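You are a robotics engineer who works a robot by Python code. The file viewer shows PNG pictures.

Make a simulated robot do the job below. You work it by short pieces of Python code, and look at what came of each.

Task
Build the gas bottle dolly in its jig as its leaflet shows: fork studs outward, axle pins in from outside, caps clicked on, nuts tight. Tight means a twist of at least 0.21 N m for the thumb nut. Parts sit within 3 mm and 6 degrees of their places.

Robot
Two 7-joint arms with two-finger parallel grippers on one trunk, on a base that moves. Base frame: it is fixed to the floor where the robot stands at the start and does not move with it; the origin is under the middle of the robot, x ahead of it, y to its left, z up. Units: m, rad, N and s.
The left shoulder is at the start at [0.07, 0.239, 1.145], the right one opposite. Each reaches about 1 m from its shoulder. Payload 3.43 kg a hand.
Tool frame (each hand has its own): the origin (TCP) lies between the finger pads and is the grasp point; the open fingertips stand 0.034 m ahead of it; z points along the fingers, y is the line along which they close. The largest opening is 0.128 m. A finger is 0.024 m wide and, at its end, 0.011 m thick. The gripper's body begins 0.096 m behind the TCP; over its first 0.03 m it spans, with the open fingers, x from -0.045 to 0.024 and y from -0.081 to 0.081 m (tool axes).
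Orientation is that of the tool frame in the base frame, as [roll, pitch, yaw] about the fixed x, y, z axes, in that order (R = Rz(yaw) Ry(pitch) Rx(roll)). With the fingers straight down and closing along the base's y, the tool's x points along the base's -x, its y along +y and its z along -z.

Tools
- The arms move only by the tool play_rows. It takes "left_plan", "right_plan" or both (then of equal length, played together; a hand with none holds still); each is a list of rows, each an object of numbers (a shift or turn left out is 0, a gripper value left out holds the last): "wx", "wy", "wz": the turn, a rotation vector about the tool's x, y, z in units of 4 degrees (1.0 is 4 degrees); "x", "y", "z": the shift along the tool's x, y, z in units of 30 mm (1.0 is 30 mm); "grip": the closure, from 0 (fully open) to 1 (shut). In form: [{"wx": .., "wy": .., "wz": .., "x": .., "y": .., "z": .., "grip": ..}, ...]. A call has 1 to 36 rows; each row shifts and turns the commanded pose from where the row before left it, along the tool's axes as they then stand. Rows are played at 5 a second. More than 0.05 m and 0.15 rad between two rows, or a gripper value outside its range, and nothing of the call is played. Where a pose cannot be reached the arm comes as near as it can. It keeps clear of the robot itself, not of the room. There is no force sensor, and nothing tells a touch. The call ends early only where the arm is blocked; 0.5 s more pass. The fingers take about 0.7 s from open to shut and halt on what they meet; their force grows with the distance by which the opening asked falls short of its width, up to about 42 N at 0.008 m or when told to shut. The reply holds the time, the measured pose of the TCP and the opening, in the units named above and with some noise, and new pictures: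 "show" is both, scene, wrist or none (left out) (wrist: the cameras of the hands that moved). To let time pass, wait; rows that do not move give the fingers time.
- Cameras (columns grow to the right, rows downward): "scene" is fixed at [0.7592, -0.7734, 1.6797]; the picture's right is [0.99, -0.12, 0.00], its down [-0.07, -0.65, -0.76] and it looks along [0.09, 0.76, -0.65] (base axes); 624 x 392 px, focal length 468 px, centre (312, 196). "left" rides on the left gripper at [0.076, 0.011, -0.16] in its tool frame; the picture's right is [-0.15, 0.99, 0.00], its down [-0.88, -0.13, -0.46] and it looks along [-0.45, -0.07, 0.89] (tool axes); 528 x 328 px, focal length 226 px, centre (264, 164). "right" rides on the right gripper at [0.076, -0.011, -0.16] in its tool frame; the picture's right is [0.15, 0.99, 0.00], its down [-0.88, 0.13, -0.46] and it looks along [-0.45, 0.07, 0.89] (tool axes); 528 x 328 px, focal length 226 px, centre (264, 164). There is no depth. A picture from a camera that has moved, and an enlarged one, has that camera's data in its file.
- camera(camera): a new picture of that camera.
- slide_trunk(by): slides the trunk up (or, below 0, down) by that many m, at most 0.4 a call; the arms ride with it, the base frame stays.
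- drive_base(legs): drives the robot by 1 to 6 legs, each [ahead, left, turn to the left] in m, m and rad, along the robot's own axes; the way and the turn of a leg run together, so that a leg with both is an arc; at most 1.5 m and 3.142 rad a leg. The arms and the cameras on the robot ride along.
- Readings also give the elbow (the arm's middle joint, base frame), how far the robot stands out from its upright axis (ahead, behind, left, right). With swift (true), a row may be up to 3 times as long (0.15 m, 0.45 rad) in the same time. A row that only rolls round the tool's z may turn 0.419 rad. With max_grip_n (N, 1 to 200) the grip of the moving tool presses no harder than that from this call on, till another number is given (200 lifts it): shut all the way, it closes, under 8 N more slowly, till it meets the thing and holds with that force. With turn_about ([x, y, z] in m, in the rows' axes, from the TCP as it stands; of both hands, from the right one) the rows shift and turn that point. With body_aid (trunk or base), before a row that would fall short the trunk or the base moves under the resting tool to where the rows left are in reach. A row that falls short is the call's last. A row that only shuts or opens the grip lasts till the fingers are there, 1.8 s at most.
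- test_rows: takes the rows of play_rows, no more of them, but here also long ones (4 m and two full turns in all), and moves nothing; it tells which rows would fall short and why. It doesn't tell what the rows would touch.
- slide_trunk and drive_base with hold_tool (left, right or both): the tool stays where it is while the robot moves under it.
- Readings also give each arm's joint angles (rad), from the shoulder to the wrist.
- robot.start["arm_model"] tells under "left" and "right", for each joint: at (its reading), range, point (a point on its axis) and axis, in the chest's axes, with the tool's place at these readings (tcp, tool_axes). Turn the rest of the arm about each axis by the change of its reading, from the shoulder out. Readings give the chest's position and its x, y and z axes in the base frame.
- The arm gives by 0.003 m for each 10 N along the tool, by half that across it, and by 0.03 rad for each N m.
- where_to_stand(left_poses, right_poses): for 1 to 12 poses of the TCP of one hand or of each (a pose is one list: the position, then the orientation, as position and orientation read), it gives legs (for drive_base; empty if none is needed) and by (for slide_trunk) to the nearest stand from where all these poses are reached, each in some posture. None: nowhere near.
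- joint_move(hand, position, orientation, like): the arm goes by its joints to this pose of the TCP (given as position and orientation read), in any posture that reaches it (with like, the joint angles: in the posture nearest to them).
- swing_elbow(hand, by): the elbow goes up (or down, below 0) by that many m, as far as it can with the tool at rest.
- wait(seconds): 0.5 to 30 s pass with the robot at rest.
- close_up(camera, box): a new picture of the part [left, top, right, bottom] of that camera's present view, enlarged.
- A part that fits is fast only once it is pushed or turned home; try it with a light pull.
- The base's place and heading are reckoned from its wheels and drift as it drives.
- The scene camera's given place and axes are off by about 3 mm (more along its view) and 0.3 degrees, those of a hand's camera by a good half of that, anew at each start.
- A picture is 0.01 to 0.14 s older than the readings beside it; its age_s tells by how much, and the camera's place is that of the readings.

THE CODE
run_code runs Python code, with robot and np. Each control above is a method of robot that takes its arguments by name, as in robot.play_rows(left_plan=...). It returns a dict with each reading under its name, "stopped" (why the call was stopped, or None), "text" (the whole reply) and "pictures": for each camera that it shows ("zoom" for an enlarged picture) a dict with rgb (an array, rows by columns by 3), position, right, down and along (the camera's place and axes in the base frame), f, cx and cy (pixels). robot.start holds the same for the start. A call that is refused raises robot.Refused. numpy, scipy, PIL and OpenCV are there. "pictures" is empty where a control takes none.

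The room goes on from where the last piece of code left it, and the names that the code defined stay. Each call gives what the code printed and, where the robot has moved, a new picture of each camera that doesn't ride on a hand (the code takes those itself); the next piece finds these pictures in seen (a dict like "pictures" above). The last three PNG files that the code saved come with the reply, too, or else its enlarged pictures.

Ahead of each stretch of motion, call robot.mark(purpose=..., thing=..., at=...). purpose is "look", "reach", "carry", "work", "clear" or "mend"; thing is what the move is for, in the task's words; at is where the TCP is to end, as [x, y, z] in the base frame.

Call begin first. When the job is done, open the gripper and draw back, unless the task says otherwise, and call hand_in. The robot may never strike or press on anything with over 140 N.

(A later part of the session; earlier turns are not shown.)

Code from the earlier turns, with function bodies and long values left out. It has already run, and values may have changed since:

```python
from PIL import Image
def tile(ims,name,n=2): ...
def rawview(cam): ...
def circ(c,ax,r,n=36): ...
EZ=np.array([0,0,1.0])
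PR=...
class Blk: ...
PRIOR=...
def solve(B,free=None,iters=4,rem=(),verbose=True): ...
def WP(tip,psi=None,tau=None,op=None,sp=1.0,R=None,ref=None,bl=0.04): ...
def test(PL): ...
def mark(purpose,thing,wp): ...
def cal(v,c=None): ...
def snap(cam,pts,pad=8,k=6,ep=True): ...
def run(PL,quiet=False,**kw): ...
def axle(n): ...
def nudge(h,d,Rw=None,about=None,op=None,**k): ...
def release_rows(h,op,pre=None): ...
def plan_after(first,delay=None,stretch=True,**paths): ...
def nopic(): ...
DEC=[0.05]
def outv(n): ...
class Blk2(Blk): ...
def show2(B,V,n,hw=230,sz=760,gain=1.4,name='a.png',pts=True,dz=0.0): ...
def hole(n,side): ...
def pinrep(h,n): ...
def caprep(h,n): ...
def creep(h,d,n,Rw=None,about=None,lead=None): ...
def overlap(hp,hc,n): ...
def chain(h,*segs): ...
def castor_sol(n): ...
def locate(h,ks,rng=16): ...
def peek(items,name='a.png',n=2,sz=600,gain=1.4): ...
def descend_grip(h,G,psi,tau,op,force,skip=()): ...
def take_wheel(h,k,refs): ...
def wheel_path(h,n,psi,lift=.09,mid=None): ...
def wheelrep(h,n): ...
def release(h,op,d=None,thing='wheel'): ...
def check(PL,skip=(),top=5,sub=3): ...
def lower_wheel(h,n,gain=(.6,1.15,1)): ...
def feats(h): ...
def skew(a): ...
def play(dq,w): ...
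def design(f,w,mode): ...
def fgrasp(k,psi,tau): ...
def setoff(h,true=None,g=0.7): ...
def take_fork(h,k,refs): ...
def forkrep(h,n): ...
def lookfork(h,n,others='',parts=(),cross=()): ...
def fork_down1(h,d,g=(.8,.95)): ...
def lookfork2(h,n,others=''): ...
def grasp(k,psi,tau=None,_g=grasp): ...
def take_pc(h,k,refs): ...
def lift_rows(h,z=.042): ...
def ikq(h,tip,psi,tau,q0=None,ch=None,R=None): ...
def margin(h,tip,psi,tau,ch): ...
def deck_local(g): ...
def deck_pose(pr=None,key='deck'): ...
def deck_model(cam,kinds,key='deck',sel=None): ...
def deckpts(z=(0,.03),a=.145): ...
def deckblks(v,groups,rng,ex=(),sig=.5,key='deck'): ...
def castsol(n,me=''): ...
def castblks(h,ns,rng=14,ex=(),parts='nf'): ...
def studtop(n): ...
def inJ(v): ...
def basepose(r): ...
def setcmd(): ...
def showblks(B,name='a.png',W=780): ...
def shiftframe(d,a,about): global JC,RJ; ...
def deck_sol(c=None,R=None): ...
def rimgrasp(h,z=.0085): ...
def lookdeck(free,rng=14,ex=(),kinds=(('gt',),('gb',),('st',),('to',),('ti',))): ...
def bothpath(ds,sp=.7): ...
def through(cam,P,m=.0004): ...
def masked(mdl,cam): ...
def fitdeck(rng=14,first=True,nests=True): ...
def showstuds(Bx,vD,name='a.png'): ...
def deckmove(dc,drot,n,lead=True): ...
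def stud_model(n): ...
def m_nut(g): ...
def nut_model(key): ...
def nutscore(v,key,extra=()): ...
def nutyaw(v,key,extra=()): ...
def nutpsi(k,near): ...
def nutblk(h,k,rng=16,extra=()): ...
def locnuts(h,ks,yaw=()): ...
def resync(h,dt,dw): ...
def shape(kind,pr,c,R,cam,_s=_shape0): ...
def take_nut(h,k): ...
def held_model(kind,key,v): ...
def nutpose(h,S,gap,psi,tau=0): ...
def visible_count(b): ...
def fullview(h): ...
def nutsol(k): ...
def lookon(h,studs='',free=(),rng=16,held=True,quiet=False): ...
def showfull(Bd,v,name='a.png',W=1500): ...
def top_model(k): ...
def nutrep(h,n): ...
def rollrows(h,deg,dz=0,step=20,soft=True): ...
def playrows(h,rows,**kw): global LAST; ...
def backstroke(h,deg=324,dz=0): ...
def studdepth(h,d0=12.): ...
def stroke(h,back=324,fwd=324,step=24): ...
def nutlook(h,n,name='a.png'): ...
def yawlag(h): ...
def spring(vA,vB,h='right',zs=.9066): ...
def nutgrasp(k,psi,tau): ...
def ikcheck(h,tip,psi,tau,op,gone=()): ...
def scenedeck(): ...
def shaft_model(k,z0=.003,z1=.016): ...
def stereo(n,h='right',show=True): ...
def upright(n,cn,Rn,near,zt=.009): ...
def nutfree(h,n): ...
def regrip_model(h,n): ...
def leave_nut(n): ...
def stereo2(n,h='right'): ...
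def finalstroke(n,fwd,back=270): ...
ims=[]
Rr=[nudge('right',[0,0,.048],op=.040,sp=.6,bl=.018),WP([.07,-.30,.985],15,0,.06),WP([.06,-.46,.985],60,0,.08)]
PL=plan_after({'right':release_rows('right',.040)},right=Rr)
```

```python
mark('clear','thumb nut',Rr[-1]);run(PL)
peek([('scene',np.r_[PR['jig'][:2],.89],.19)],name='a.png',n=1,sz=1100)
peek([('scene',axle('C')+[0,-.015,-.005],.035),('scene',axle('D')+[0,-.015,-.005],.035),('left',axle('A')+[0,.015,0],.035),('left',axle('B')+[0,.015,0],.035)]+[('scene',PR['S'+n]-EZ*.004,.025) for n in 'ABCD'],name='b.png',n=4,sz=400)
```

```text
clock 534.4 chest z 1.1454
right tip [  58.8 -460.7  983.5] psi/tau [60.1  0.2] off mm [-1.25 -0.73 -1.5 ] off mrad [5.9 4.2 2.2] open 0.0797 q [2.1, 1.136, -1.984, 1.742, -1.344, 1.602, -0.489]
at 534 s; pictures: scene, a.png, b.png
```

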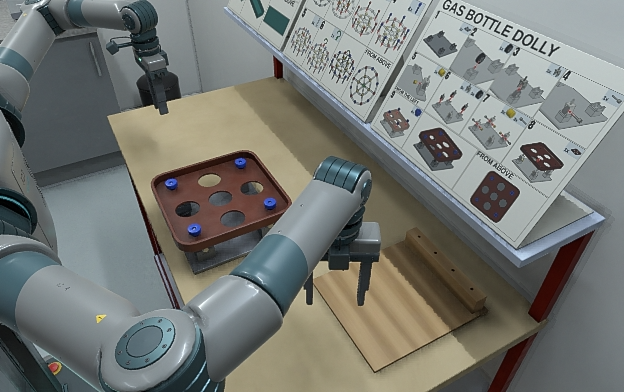

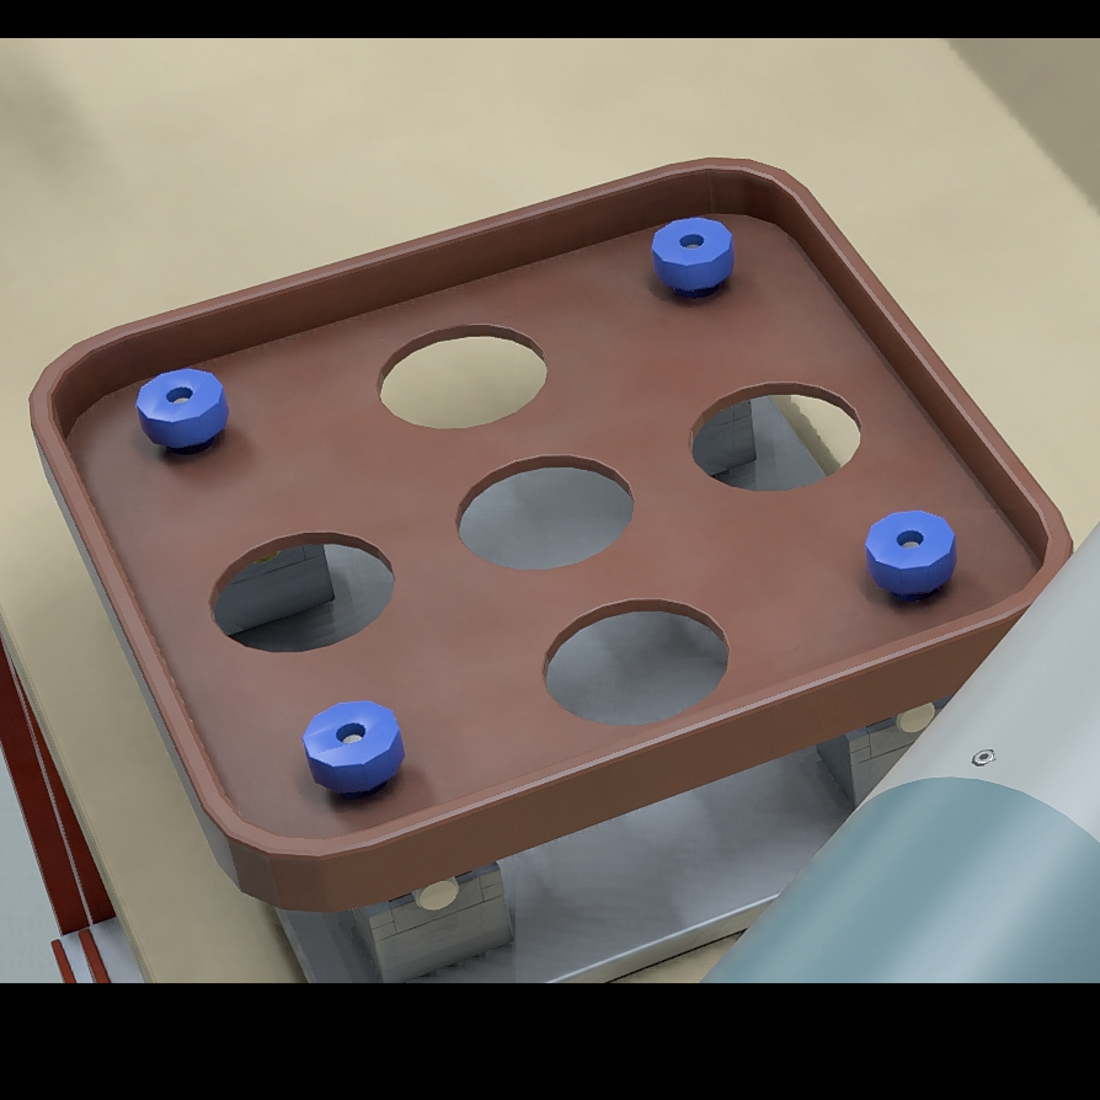

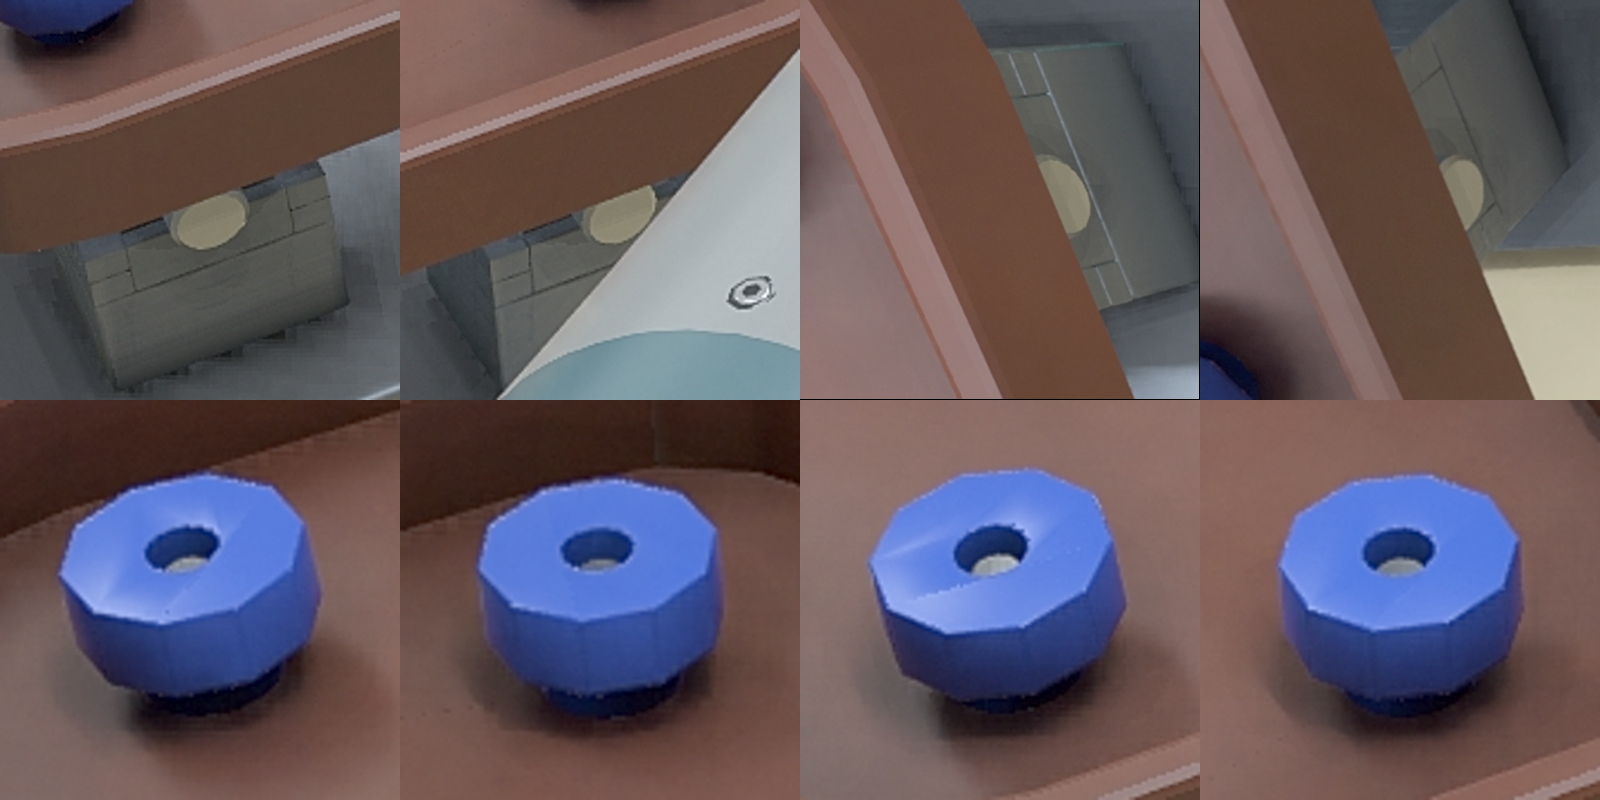

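```python
vS=scenedeck()
for n in 'ABCD':
    k='N'+n;v=snap('scene',[PR[k][:3]+[a*.018,b*.018,z] for a in(-1,1) for b in(-1,1) for z in(0,.02)],2);nutyaw(v,k)
    PRIOR[k]=(PR[k].copy(),np.array([.001,.0004,.001,.02,.02,.5]));b=Blk2(v,k,nut_model(k)).first(5);solve([b],free=[k],rem=(2,),verbose=False);print(k,np.round(PR[k][:5]*1000,1))
ims=[]
for cam,n in(('scene','A'),('scene','B'),('left','C'),('left','D'),('right','A'),('right','B')):
    c=axle(n)-outv(n)*.021;pos=cal(rawview(cam)).pos;P=np.vstack([cyl_ for cyl_ in [circ(c+outv(n)*s,outv(n),.007,12)[0] for s in(-.006,0,.006)]]);print(cam,n,'cap points seen through the deck:',int(through(pos,P).sum()))
peek([('scene',axle('A')-outv('A')*.021,.03),('scene',axle('B')-outv('B')*.021,.03)],name='a.png',n=2,sz=450)
Image.fromarray(robot.close_up(camera='scene',box=[370,0,624,260])['pictures']['zoom']['rgb']).resize((1000,1020),Image.BICUBIC).save('b.png')
```

```text
deck [  2.4   -1.83 901.5    0.98  -0.35  -6.61] +- [0.12 0.25 0.2  1.25 1.45 1.62]
s:deck:gt:160:0.22 s:deck:gb:71:0.19
NA [-93.   93.9 908.2   8.5  -1.5]
NB [ 97.1  92.6 907.8  10.6  -2.1]
NC [-94.1 -97.1 908.5   1.6   2.1]
ND [ 96.6 -97.1 907.7   4.5  -3.2]
scene A cap points seen through the deck: 3
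scene B cap points seen through the deck: 0
left C cap points seen through the deck: 8
left D cap points seen through the deck: 0
right A cap points seen through the deck: 6
right B cap points seen through the deck: 14
at 534 s; pictures: a.png, b.png
```

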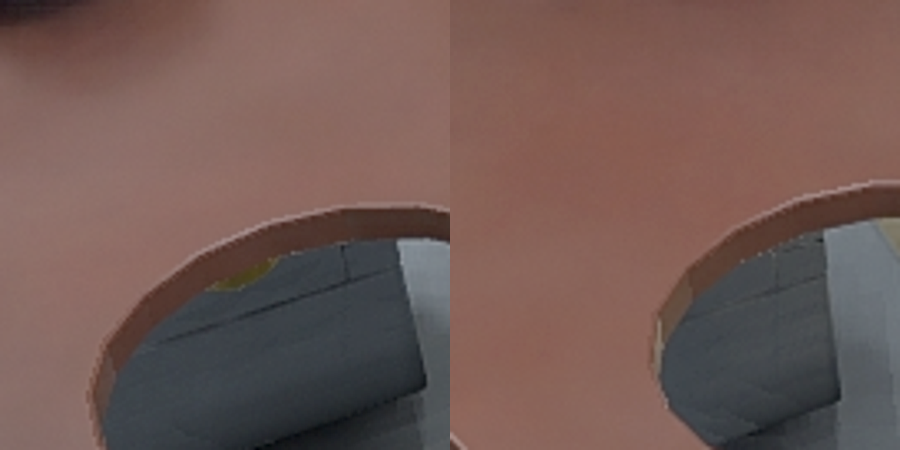

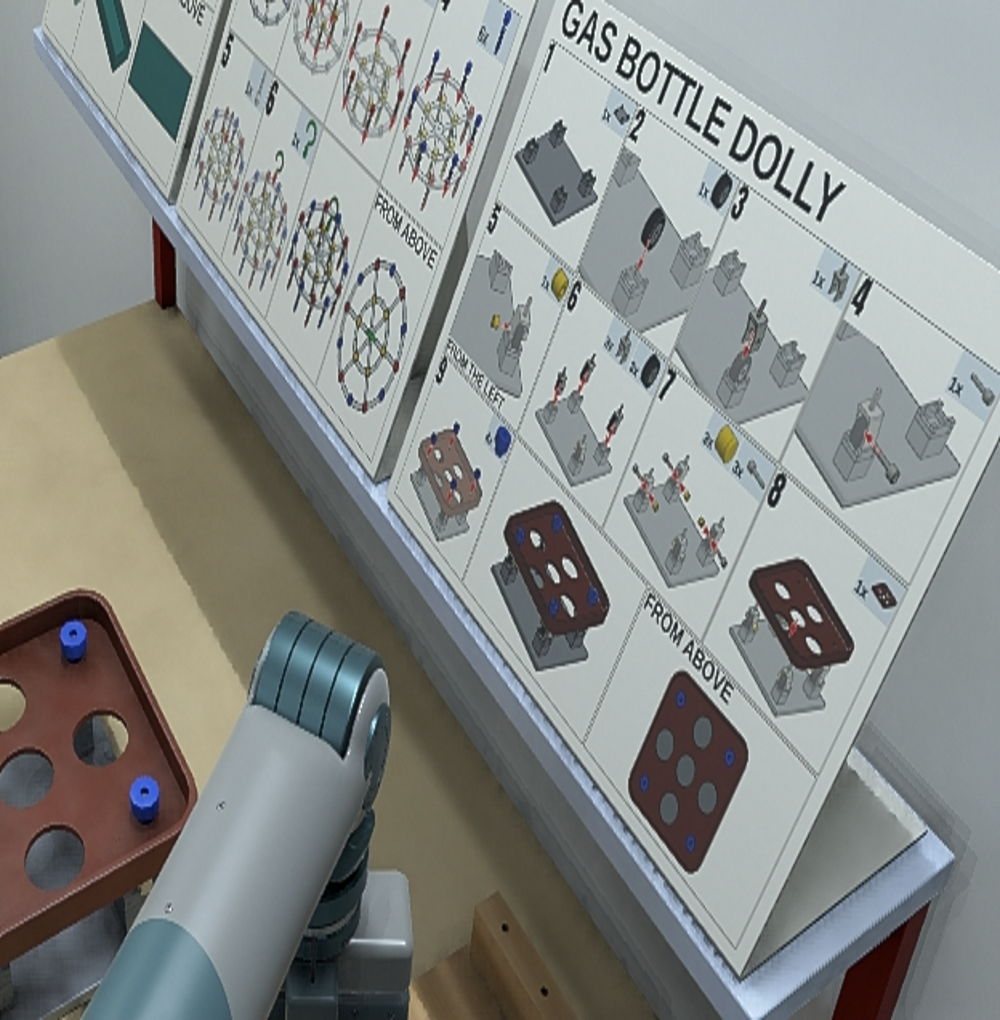

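Request:
hand_in()

```text
Handed in.
```

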